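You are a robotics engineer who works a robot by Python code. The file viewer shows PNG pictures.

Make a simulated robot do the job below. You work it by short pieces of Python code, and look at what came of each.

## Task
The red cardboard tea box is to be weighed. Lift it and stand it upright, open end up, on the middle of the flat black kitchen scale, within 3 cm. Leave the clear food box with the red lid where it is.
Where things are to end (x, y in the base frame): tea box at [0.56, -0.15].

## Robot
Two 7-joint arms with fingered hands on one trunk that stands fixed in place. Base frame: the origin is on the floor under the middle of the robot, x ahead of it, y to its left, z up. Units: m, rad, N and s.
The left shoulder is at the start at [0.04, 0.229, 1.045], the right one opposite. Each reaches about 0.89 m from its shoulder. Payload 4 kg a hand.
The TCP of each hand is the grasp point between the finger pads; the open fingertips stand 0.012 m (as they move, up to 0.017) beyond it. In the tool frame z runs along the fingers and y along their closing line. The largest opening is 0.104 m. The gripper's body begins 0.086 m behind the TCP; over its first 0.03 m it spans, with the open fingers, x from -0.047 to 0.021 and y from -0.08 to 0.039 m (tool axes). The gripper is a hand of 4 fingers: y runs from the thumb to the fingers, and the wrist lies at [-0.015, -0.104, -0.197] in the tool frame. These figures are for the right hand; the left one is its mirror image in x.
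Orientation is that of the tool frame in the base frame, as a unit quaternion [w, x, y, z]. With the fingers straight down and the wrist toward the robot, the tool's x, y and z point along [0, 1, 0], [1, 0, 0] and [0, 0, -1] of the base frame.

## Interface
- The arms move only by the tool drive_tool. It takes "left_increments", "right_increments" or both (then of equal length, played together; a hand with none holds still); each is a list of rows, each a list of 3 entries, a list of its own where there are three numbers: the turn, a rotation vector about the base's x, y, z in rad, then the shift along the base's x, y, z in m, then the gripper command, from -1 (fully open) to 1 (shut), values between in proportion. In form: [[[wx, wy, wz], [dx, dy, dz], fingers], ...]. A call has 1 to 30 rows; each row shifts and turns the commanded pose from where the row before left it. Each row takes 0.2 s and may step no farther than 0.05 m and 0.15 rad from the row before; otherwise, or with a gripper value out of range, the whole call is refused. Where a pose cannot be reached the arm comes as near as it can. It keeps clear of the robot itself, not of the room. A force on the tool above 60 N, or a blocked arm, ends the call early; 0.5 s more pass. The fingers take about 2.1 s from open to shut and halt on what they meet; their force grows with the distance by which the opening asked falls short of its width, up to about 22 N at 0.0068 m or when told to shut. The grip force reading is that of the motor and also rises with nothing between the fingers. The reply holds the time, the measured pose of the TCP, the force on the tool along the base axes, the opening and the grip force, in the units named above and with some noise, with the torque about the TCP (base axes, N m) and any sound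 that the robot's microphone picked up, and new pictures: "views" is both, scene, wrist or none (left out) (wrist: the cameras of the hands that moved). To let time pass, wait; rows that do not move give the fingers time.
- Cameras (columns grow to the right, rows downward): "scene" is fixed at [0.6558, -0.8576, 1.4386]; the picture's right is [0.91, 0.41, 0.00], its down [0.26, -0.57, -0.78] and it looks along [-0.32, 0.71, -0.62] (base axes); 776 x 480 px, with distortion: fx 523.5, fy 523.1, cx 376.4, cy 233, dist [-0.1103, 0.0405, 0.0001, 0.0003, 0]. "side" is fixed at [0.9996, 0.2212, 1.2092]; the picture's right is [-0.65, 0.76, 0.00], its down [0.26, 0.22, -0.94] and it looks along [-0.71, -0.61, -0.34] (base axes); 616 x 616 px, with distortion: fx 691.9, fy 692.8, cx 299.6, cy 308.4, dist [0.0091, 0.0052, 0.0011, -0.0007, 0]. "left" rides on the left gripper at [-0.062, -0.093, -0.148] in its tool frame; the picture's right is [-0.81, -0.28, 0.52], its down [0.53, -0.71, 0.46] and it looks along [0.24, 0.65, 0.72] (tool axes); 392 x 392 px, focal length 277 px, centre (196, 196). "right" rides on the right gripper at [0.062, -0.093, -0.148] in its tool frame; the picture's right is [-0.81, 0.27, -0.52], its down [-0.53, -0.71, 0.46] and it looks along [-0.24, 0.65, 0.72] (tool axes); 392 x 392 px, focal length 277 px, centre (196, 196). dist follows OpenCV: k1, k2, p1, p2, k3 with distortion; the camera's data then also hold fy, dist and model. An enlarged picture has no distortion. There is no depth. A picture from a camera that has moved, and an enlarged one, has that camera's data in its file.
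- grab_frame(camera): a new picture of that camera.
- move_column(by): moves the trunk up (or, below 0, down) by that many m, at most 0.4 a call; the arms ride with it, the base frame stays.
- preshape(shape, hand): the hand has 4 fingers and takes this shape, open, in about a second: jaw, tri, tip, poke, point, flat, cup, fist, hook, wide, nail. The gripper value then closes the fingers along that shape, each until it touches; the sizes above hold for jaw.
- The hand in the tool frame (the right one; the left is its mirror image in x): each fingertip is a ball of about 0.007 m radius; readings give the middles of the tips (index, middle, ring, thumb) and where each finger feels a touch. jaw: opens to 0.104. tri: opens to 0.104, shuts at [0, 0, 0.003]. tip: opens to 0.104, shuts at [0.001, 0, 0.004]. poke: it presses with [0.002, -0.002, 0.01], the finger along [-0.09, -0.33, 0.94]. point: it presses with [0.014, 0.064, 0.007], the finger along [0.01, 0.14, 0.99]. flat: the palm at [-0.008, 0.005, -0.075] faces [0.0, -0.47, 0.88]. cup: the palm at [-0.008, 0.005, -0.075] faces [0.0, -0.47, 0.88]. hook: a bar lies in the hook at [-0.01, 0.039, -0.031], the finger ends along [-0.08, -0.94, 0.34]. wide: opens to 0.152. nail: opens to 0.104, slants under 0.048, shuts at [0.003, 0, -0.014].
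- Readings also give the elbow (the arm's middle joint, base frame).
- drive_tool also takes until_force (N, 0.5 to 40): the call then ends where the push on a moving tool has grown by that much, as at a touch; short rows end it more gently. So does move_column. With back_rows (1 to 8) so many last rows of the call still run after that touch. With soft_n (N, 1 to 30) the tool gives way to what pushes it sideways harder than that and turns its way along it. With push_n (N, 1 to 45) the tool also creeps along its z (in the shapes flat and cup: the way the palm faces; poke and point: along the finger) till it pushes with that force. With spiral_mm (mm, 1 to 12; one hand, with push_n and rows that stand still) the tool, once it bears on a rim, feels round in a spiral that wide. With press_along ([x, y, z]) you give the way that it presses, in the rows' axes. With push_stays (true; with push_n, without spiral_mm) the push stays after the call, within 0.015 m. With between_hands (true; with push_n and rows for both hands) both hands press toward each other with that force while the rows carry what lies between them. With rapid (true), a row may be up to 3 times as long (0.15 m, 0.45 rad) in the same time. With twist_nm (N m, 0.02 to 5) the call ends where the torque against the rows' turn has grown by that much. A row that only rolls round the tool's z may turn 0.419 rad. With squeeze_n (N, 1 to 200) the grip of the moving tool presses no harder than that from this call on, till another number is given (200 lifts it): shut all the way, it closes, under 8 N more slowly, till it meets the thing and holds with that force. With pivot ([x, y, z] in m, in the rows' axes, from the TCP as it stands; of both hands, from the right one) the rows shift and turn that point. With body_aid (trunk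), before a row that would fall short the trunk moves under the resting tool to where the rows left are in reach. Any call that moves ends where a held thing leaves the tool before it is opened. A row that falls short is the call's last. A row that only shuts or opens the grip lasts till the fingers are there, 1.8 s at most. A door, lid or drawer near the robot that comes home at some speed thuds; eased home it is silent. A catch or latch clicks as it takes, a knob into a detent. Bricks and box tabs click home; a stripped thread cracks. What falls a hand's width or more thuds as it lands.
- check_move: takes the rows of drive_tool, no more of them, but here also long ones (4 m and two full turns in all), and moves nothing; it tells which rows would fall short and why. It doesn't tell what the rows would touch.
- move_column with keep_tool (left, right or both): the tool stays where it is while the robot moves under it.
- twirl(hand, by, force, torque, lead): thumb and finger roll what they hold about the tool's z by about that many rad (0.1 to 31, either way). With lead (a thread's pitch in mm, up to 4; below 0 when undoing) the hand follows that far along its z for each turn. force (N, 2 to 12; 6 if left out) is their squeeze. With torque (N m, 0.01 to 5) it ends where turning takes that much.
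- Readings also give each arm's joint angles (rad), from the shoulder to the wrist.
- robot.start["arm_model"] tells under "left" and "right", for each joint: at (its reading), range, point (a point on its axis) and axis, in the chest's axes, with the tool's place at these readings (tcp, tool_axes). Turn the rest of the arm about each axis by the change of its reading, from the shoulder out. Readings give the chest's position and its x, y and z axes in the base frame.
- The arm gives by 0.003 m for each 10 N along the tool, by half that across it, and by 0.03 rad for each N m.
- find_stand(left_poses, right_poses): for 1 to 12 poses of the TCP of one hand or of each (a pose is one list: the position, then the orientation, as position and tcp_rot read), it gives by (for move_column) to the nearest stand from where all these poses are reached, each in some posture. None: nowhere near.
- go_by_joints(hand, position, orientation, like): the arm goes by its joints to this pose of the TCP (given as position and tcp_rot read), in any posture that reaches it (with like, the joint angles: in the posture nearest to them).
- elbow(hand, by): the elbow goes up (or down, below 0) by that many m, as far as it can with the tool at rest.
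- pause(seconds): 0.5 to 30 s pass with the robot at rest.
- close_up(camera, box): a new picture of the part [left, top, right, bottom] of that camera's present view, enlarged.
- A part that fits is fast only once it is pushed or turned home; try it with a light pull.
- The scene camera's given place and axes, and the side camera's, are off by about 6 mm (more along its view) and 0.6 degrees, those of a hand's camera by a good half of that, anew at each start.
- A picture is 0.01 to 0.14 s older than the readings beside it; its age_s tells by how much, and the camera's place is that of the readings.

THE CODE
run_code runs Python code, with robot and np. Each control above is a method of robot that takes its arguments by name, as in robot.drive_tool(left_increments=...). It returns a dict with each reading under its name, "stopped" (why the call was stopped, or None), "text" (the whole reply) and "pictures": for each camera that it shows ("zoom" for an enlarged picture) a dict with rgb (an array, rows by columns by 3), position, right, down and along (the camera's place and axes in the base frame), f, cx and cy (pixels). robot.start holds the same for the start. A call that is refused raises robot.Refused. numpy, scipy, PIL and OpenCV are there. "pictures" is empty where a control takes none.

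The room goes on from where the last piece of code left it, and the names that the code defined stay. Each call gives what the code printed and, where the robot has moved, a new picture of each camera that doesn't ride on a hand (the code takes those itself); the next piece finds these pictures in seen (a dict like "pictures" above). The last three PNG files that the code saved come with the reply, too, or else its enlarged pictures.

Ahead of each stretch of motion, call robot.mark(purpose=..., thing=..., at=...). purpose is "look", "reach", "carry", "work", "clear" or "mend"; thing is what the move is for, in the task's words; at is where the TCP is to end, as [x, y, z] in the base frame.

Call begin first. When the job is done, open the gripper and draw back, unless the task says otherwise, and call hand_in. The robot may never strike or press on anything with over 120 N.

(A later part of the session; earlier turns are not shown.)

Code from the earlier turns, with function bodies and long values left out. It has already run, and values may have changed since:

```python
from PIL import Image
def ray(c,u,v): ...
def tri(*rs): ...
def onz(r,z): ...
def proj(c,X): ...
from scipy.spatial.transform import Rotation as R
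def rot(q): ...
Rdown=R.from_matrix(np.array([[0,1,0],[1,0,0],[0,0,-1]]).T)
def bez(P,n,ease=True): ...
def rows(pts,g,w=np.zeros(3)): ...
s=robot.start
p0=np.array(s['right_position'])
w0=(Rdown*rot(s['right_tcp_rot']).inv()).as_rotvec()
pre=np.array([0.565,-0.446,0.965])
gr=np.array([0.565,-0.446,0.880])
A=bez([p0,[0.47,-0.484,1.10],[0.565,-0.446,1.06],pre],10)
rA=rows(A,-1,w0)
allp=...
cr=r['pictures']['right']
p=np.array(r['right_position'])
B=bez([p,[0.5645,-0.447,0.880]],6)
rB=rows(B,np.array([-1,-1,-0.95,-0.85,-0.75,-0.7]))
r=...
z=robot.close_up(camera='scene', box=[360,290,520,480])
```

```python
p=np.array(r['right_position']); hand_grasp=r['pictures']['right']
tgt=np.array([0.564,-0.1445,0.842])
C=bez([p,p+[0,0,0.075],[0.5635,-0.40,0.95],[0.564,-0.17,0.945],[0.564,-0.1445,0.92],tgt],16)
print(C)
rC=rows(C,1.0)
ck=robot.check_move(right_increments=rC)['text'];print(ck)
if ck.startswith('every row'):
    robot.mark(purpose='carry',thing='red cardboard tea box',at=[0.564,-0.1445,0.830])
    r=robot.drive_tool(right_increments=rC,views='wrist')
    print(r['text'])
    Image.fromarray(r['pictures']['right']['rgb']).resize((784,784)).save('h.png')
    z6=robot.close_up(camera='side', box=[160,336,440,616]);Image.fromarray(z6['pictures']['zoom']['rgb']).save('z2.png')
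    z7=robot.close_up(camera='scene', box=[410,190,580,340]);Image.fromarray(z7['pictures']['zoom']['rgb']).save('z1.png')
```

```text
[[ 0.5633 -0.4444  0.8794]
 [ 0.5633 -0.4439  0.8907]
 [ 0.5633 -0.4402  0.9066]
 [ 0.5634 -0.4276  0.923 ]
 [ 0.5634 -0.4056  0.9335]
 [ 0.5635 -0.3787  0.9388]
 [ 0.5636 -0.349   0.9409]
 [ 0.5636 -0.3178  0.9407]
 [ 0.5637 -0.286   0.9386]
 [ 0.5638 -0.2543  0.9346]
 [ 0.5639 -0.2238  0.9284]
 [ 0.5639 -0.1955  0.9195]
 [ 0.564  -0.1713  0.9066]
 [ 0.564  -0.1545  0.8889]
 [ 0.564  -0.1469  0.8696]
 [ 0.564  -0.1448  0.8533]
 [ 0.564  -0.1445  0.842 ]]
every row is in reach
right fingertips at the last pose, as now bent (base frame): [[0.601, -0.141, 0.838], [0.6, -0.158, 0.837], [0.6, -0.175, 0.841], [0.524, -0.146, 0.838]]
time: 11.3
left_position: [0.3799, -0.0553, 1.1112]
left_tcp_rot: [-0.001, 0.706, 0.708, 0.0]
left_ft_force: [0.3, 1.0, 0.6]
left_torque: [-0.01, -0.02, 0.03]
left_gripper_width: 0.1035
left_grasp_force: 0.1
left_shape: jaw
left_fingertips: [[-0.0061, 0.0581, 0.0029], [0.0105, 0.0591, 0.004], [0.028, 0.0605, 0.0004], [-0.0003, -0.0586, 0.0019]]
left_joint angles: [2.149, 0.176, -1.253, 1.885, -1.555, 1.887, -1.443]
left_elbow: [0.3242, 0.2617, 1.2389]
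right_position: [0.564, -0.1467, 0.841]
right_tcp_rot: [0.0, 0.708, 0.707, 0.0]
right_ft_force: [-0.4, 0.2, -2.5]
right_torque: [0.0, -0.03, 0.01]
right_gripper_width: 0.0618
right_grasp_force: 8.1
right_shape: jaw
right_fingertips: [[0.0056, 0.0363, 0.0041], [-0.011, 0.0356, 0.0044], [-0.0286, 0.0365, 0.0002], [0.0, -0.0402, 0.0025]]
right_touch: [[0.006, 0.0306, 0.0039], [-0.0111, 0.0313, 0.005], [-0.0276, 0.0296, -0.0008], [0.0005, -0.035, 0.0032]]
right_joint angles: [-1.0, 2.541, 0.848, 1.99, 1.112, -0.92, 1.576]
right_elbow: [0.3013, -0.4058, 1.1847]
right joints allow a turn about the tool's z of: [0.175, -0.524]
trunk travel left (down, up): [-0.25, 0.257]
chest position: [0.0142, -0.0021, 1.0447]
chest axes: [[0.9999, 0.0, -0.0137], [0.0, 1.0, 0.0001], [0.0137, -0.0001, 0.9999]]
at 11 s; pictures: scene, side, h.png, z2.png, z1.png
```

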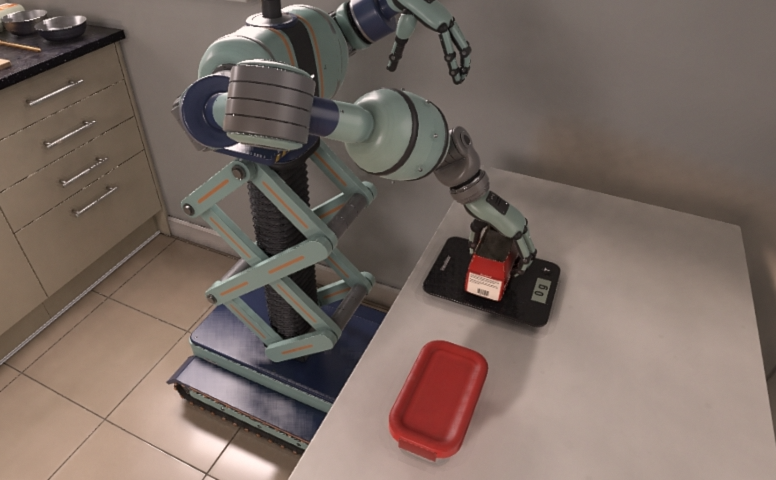

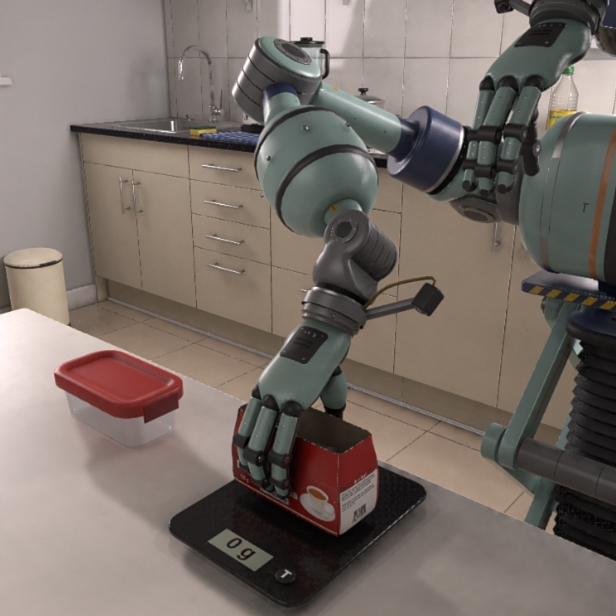

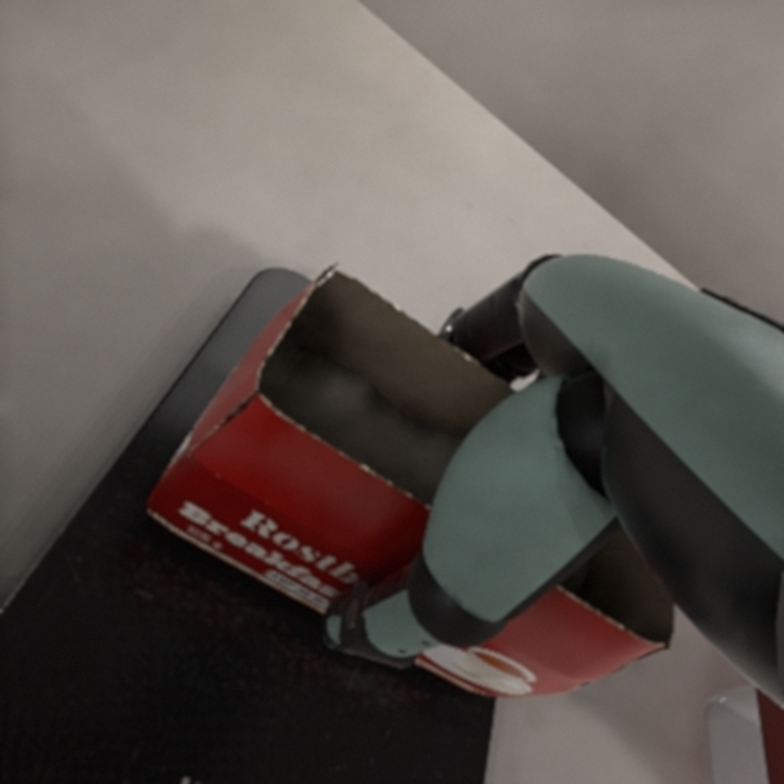

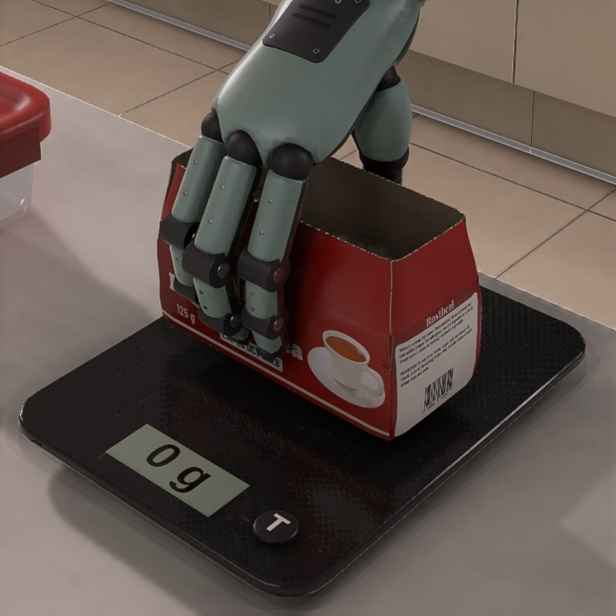

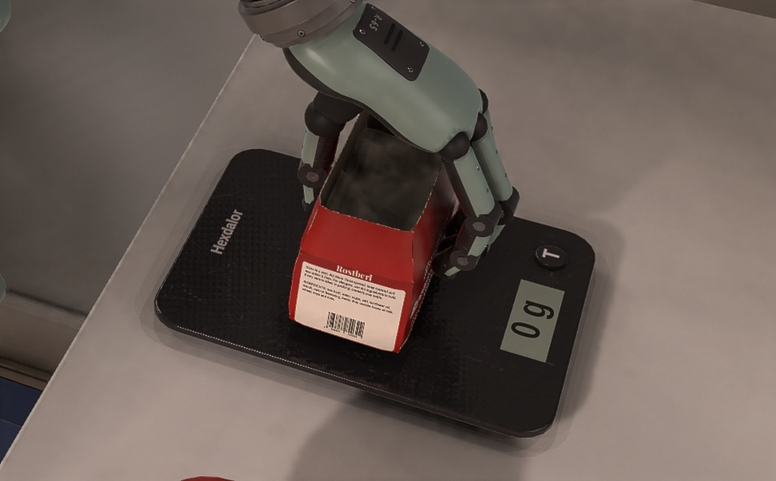

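```python
c6=z6['pictures']['zoom'];c7=z7['pictures']['zoom']
print('bot+x-y',tri(ray(c7,399,353),ray(c6,162,316)))
print('top+x-y',tri(ray(c7,413,231),ray(c6,172,160)))
rD=[[[0,0,0],[0,0,-d],1.0] for d in (0.004,0.003,0.002,0.002,0.0015,0.0015,0.001,0.001)]
r=robot.drive_tool(right_increments=rD,until_force=2.5)
print(r['text'])
z6=robot.close_up(camera='side', box=[160,336,440,616]);Image.fromarray(z6['pictures']['zoom']['rgb']).save('z2.png')
```

```text
bot+x-y (array([ 0.5924, -0.2192,  0.8105]), [0.0007, 0.0007])
top+x-y (array([ 0.5867, -0.2145,  0.8902]), [0.0002, 0.0002])
time: 13.4
left_position: [0.3799, -0.054, 1.1114]
left_tcp_rot: [-0.001, 0.706, 0.708, 0.0]
left_ft_force: [-0.7, -0.1, 0.2]
left_torque: [0.02, 0.02, 0.0]
left_gripper_width: 0.1035
left_grasp_force: 0.1
left_shape: jaw
left_fingertips: [[-0.0061, 0.0581, 0.0029], [0.0105, 0.0591, 0.004], [0.028, 0.0605, 0.0004], [-0.0003, -0.0586, 0.0019]]
left_joint angles: [2.147, 0.178, -1.253, 1.887, -1.555, 1.885, -1.443]
left_elbow: [0.3222, 0.2619, 1.2419]
right_position: [0.5649, -0.1469, 0.8292]
right_tcp_rot: [0.0, 0.708, 0.707, 0.0]
right_ft_force: [0.2, 0.0, -0.1]
right_torque: [0.0, -0.02, 0.04]
right_gripper_width: 0.0619
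right_grasp_force: 8.0
right_shape: jaw
right_fingertips: [[0.005, 0.0356, 0.004], [-0.011, 0.0356, 0.0044], [-0.0271, 0.0358, -0.0002], [0.0006, -0.0406, 0.0031]]
right_touch: [[0.0063, 0.0301, 0.0039], [-0.0111, 0.0304, 0.0038], [-0.0274, 0.0301, 0.0005], [0.0008, -0.0345, 0.0035]]
right_joint angles: [-1.025, 2.545, 0.84, 1.988, 1.077, -0.911, 1.6]
right_elbow: [0.3049, -0.4051, 1.1829]
right joints allow a turn about the tool's z of: [0.175, -0.524]
trunk travel left (down, up): [-0.249, 0.258]
chest position: [0.0141, -0.002, 1.0447]
chest axes: [[0.9999, -0.0001, -0.0136], [0.0001, 1.0, 0.0], [0.0136, 0.0, 0.9999]]
stopped in row 8 (right hand): the force on the tool changed by as much as was asked; the commanded pose now lies on the row's line, as far along as the tool got
at 13 s; pictures: scene, side, z2.png
```

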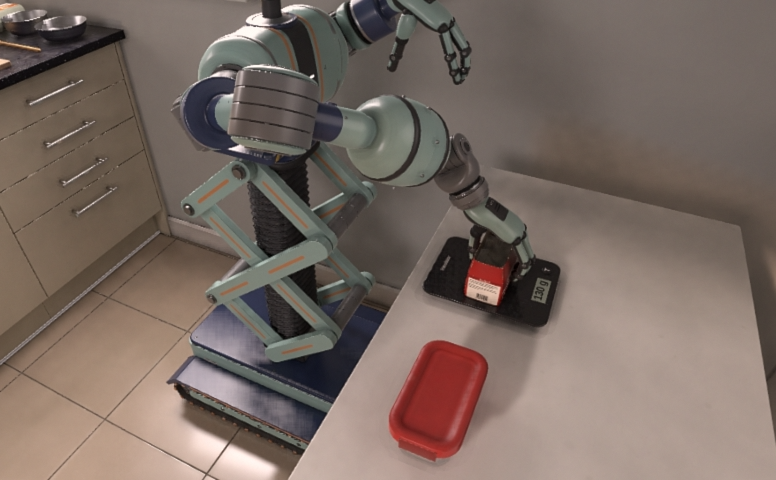

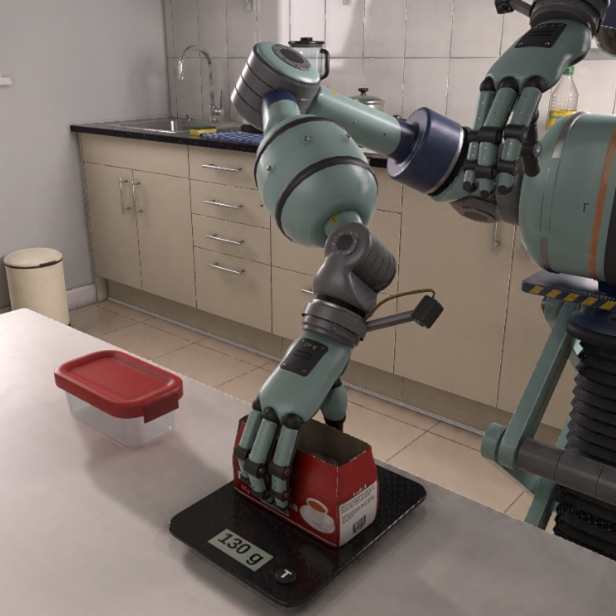

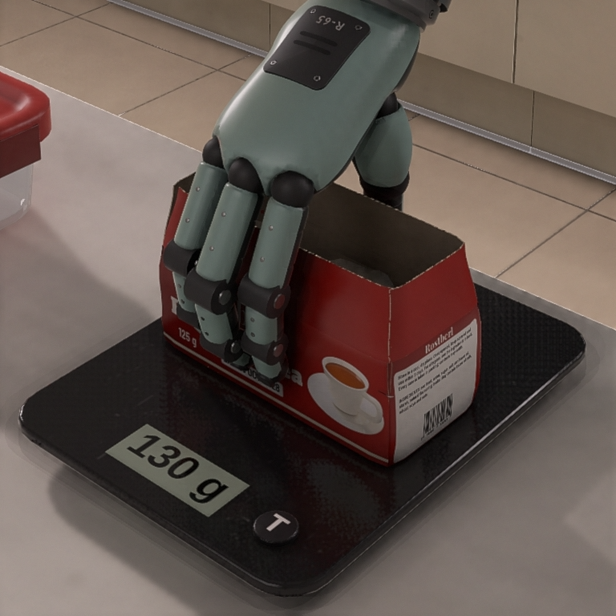

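```python
p=np.array(r['right_position'])
end=np.array([0.535,-0.28,0.99])
E=bez([p,p+[0,-0.003,0.07],[0.565,-0.19,0.96],end],9)
print(E)
rE=[[[0,0,0],[0,0,0],-0.8]]+rows(E,-1.0)
ck=robot.check_move(right_increments=rE)['text'];print(ck)
if ck.startswith('every row'):
    robot.mark(purpose='clear',thing='red cardboard tea box',at=end.tolist())
    r=robot.drive_tool(right_increments=rE,views='wrist')
    print(r['text'])
    z6=robot.close_up(camera='side', box=[160,336,440,616]);Image.fromarray(z6['pictures']['zoom']['rgb']).save('z2.png')
    z7=robot.close_up(camera='scene', box=[410,190,580,340]);Image.fromarray(z7['pictures']['zoom']['rgb']).save('z1.png')
```

```text
[[ 0.5649 -0.1469  0.8292]
 [ 0.5649 -0.148   0.843 ]
 [ 0.5647 -0.152   0.865 ]
 [ 0.564  -0.1611  0.8918]
 [ 0.5618 -0.177   0.9195]
 [ 0.5577 -0.1989  0.9442]
 [ 0.5518 -0.2237  0.9634]
 [ 0.5451 -0.2478  0.977 ]
 [ 0.5391 -0.2675  0.9855]
 [ 0.535  -0.28    0.99  ]]
every row is in reach
right fingertips at the last pose, as now bent (base frame): [[0.57, -0.275, 0.985], [0.57, -0.291, 0.985], [0.57, -0.307, 0.989], [0.494, -0.279, 0.986]]
time: 16.9
left_position: [0.3799, -0.054, 1.1114]
left_tcp_rot: [-0.001, 0.706, 0.708, 0.0]
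left_ft_force: [0.4, 0.5, 0.5]
left_torque: [-0.01, 0.0, -0.01]
left_gripper_width: 0.1035
left_grasp_force: 0.0
left_shape: jaw
left_fingertips: [[-0.0061, 0.0581, 0.0029], [0.0105, 0.0591, 0.004], [0.028, 0.0605, 0.0004], [-0.0003, -0.0586, 0.0019]]
left_joint angles: [2.145, 0.178, -1.255, 1.888, -1.557, 1.885, -1.443]
left_elbow: [0.3222, 0.2619, 1.2419]
right_position: [0.5332, -0.2789, 0.9881]
right_tcp_rot: [-0.001, 0.708, 0.707, 0.001]
right_ft_force: [0.3, 0.2, 0.1]
right_torque: [0.01, 0.0, 0.03]
right_gripper_width: 0.0951
right_grasp_force: 0.1
right_shape: jaw
right_fingertips: [[0.0058, 0.0592, 0.0032], [-0.0106, 0.0591, 0.004], [-0.0265, 0.0604, 0.0009], [0.0006, -0.0599, 0.002]]
right_joint angles: [-0.604, 2.154, 0.822, 2.012, 1.515, -1.056, 0.976]
right_elbow: [0.1746, -0.5043, 1.2075]
right joints allow a turn about the tool's z of: [1.571, -2.443]
trunk travel left (down, up): [-0.249, 0.258]
chest position: [0.0145, 0.0006, 1.0452]
chest axes: [[0.9999, 0.0, -0.0135], [0.0, 1.0, 0.0001], [0.0135, -0.0001, 0.9999]]
at 17 s; pictures: scene, side, z2.png, z1.png
```

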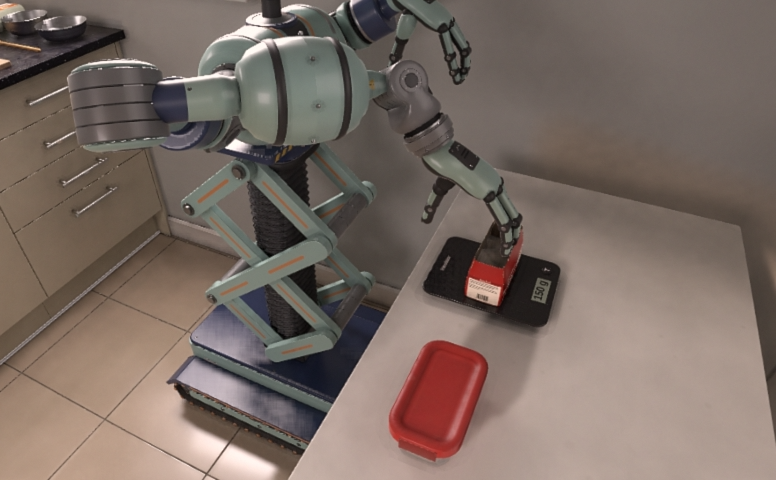

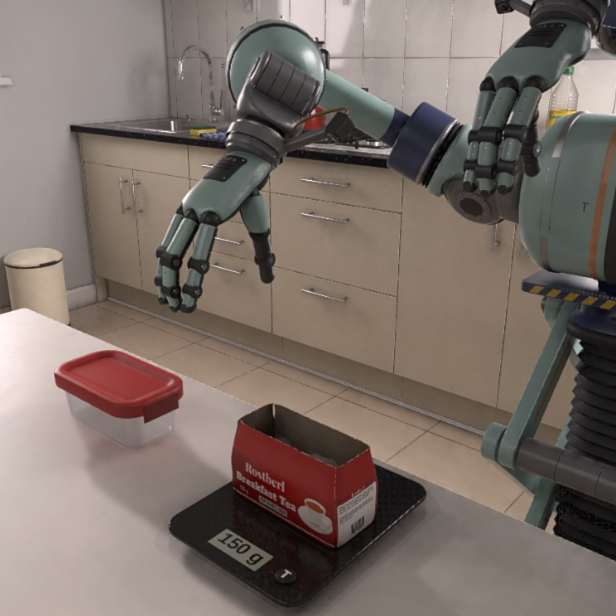

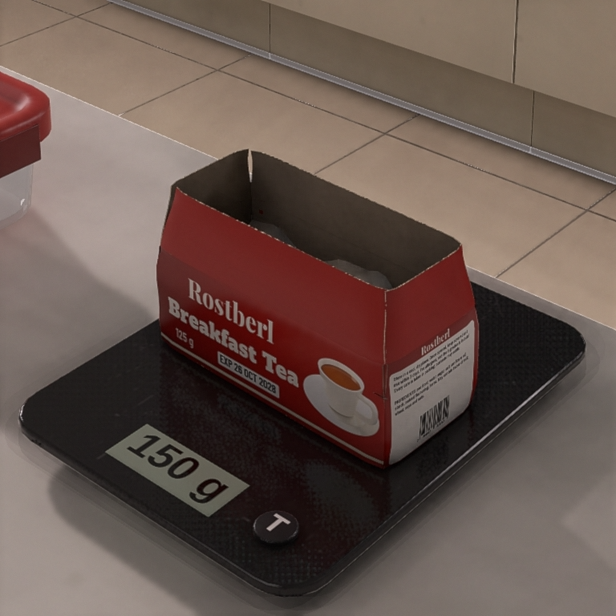

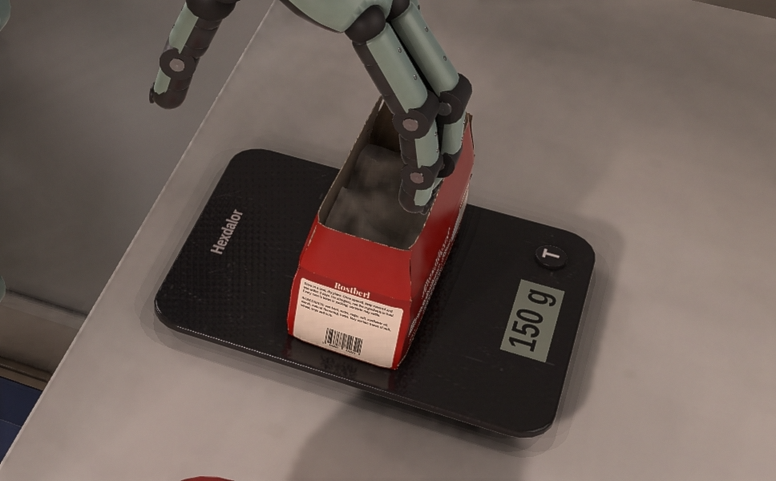

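```python
c6=z6['pictures']['zoom'];c7=z7['pictures']['zoom']
P=[tri(ray(c7,*a),ray(c6,*b)) for a,b in [((410,250),(173,186)),((317,220),(249,150)),((470,114),(386,290)),((382,97),(461,244))]]
for x in P: print(x)
c=np.mean([x[0] for x in P],axis=0);print(c,np.linalg.norm(c[:2]-[0.56,-0.15]))
```

```text
(array([ 0.587 , -0.2143,  0.8774]), [0.0004, 0.0004])
(array([ 0.5387, -0.2123,  0.8774]), [0.0006, 0.0006])
(array([ 0.5912, -0.091 ,  0.8783]), [0.0, 0.0])
(array([ 0.5415, -0.0911,  0.8755]), [0.0007, 0.0007])
[ 0.5646 -0.1522  0.8771] 0.0050790631283135395
at 17 s; pictures: none, as the robot has not moved
```

Request:
hand_in()

```text
Handed in.
```

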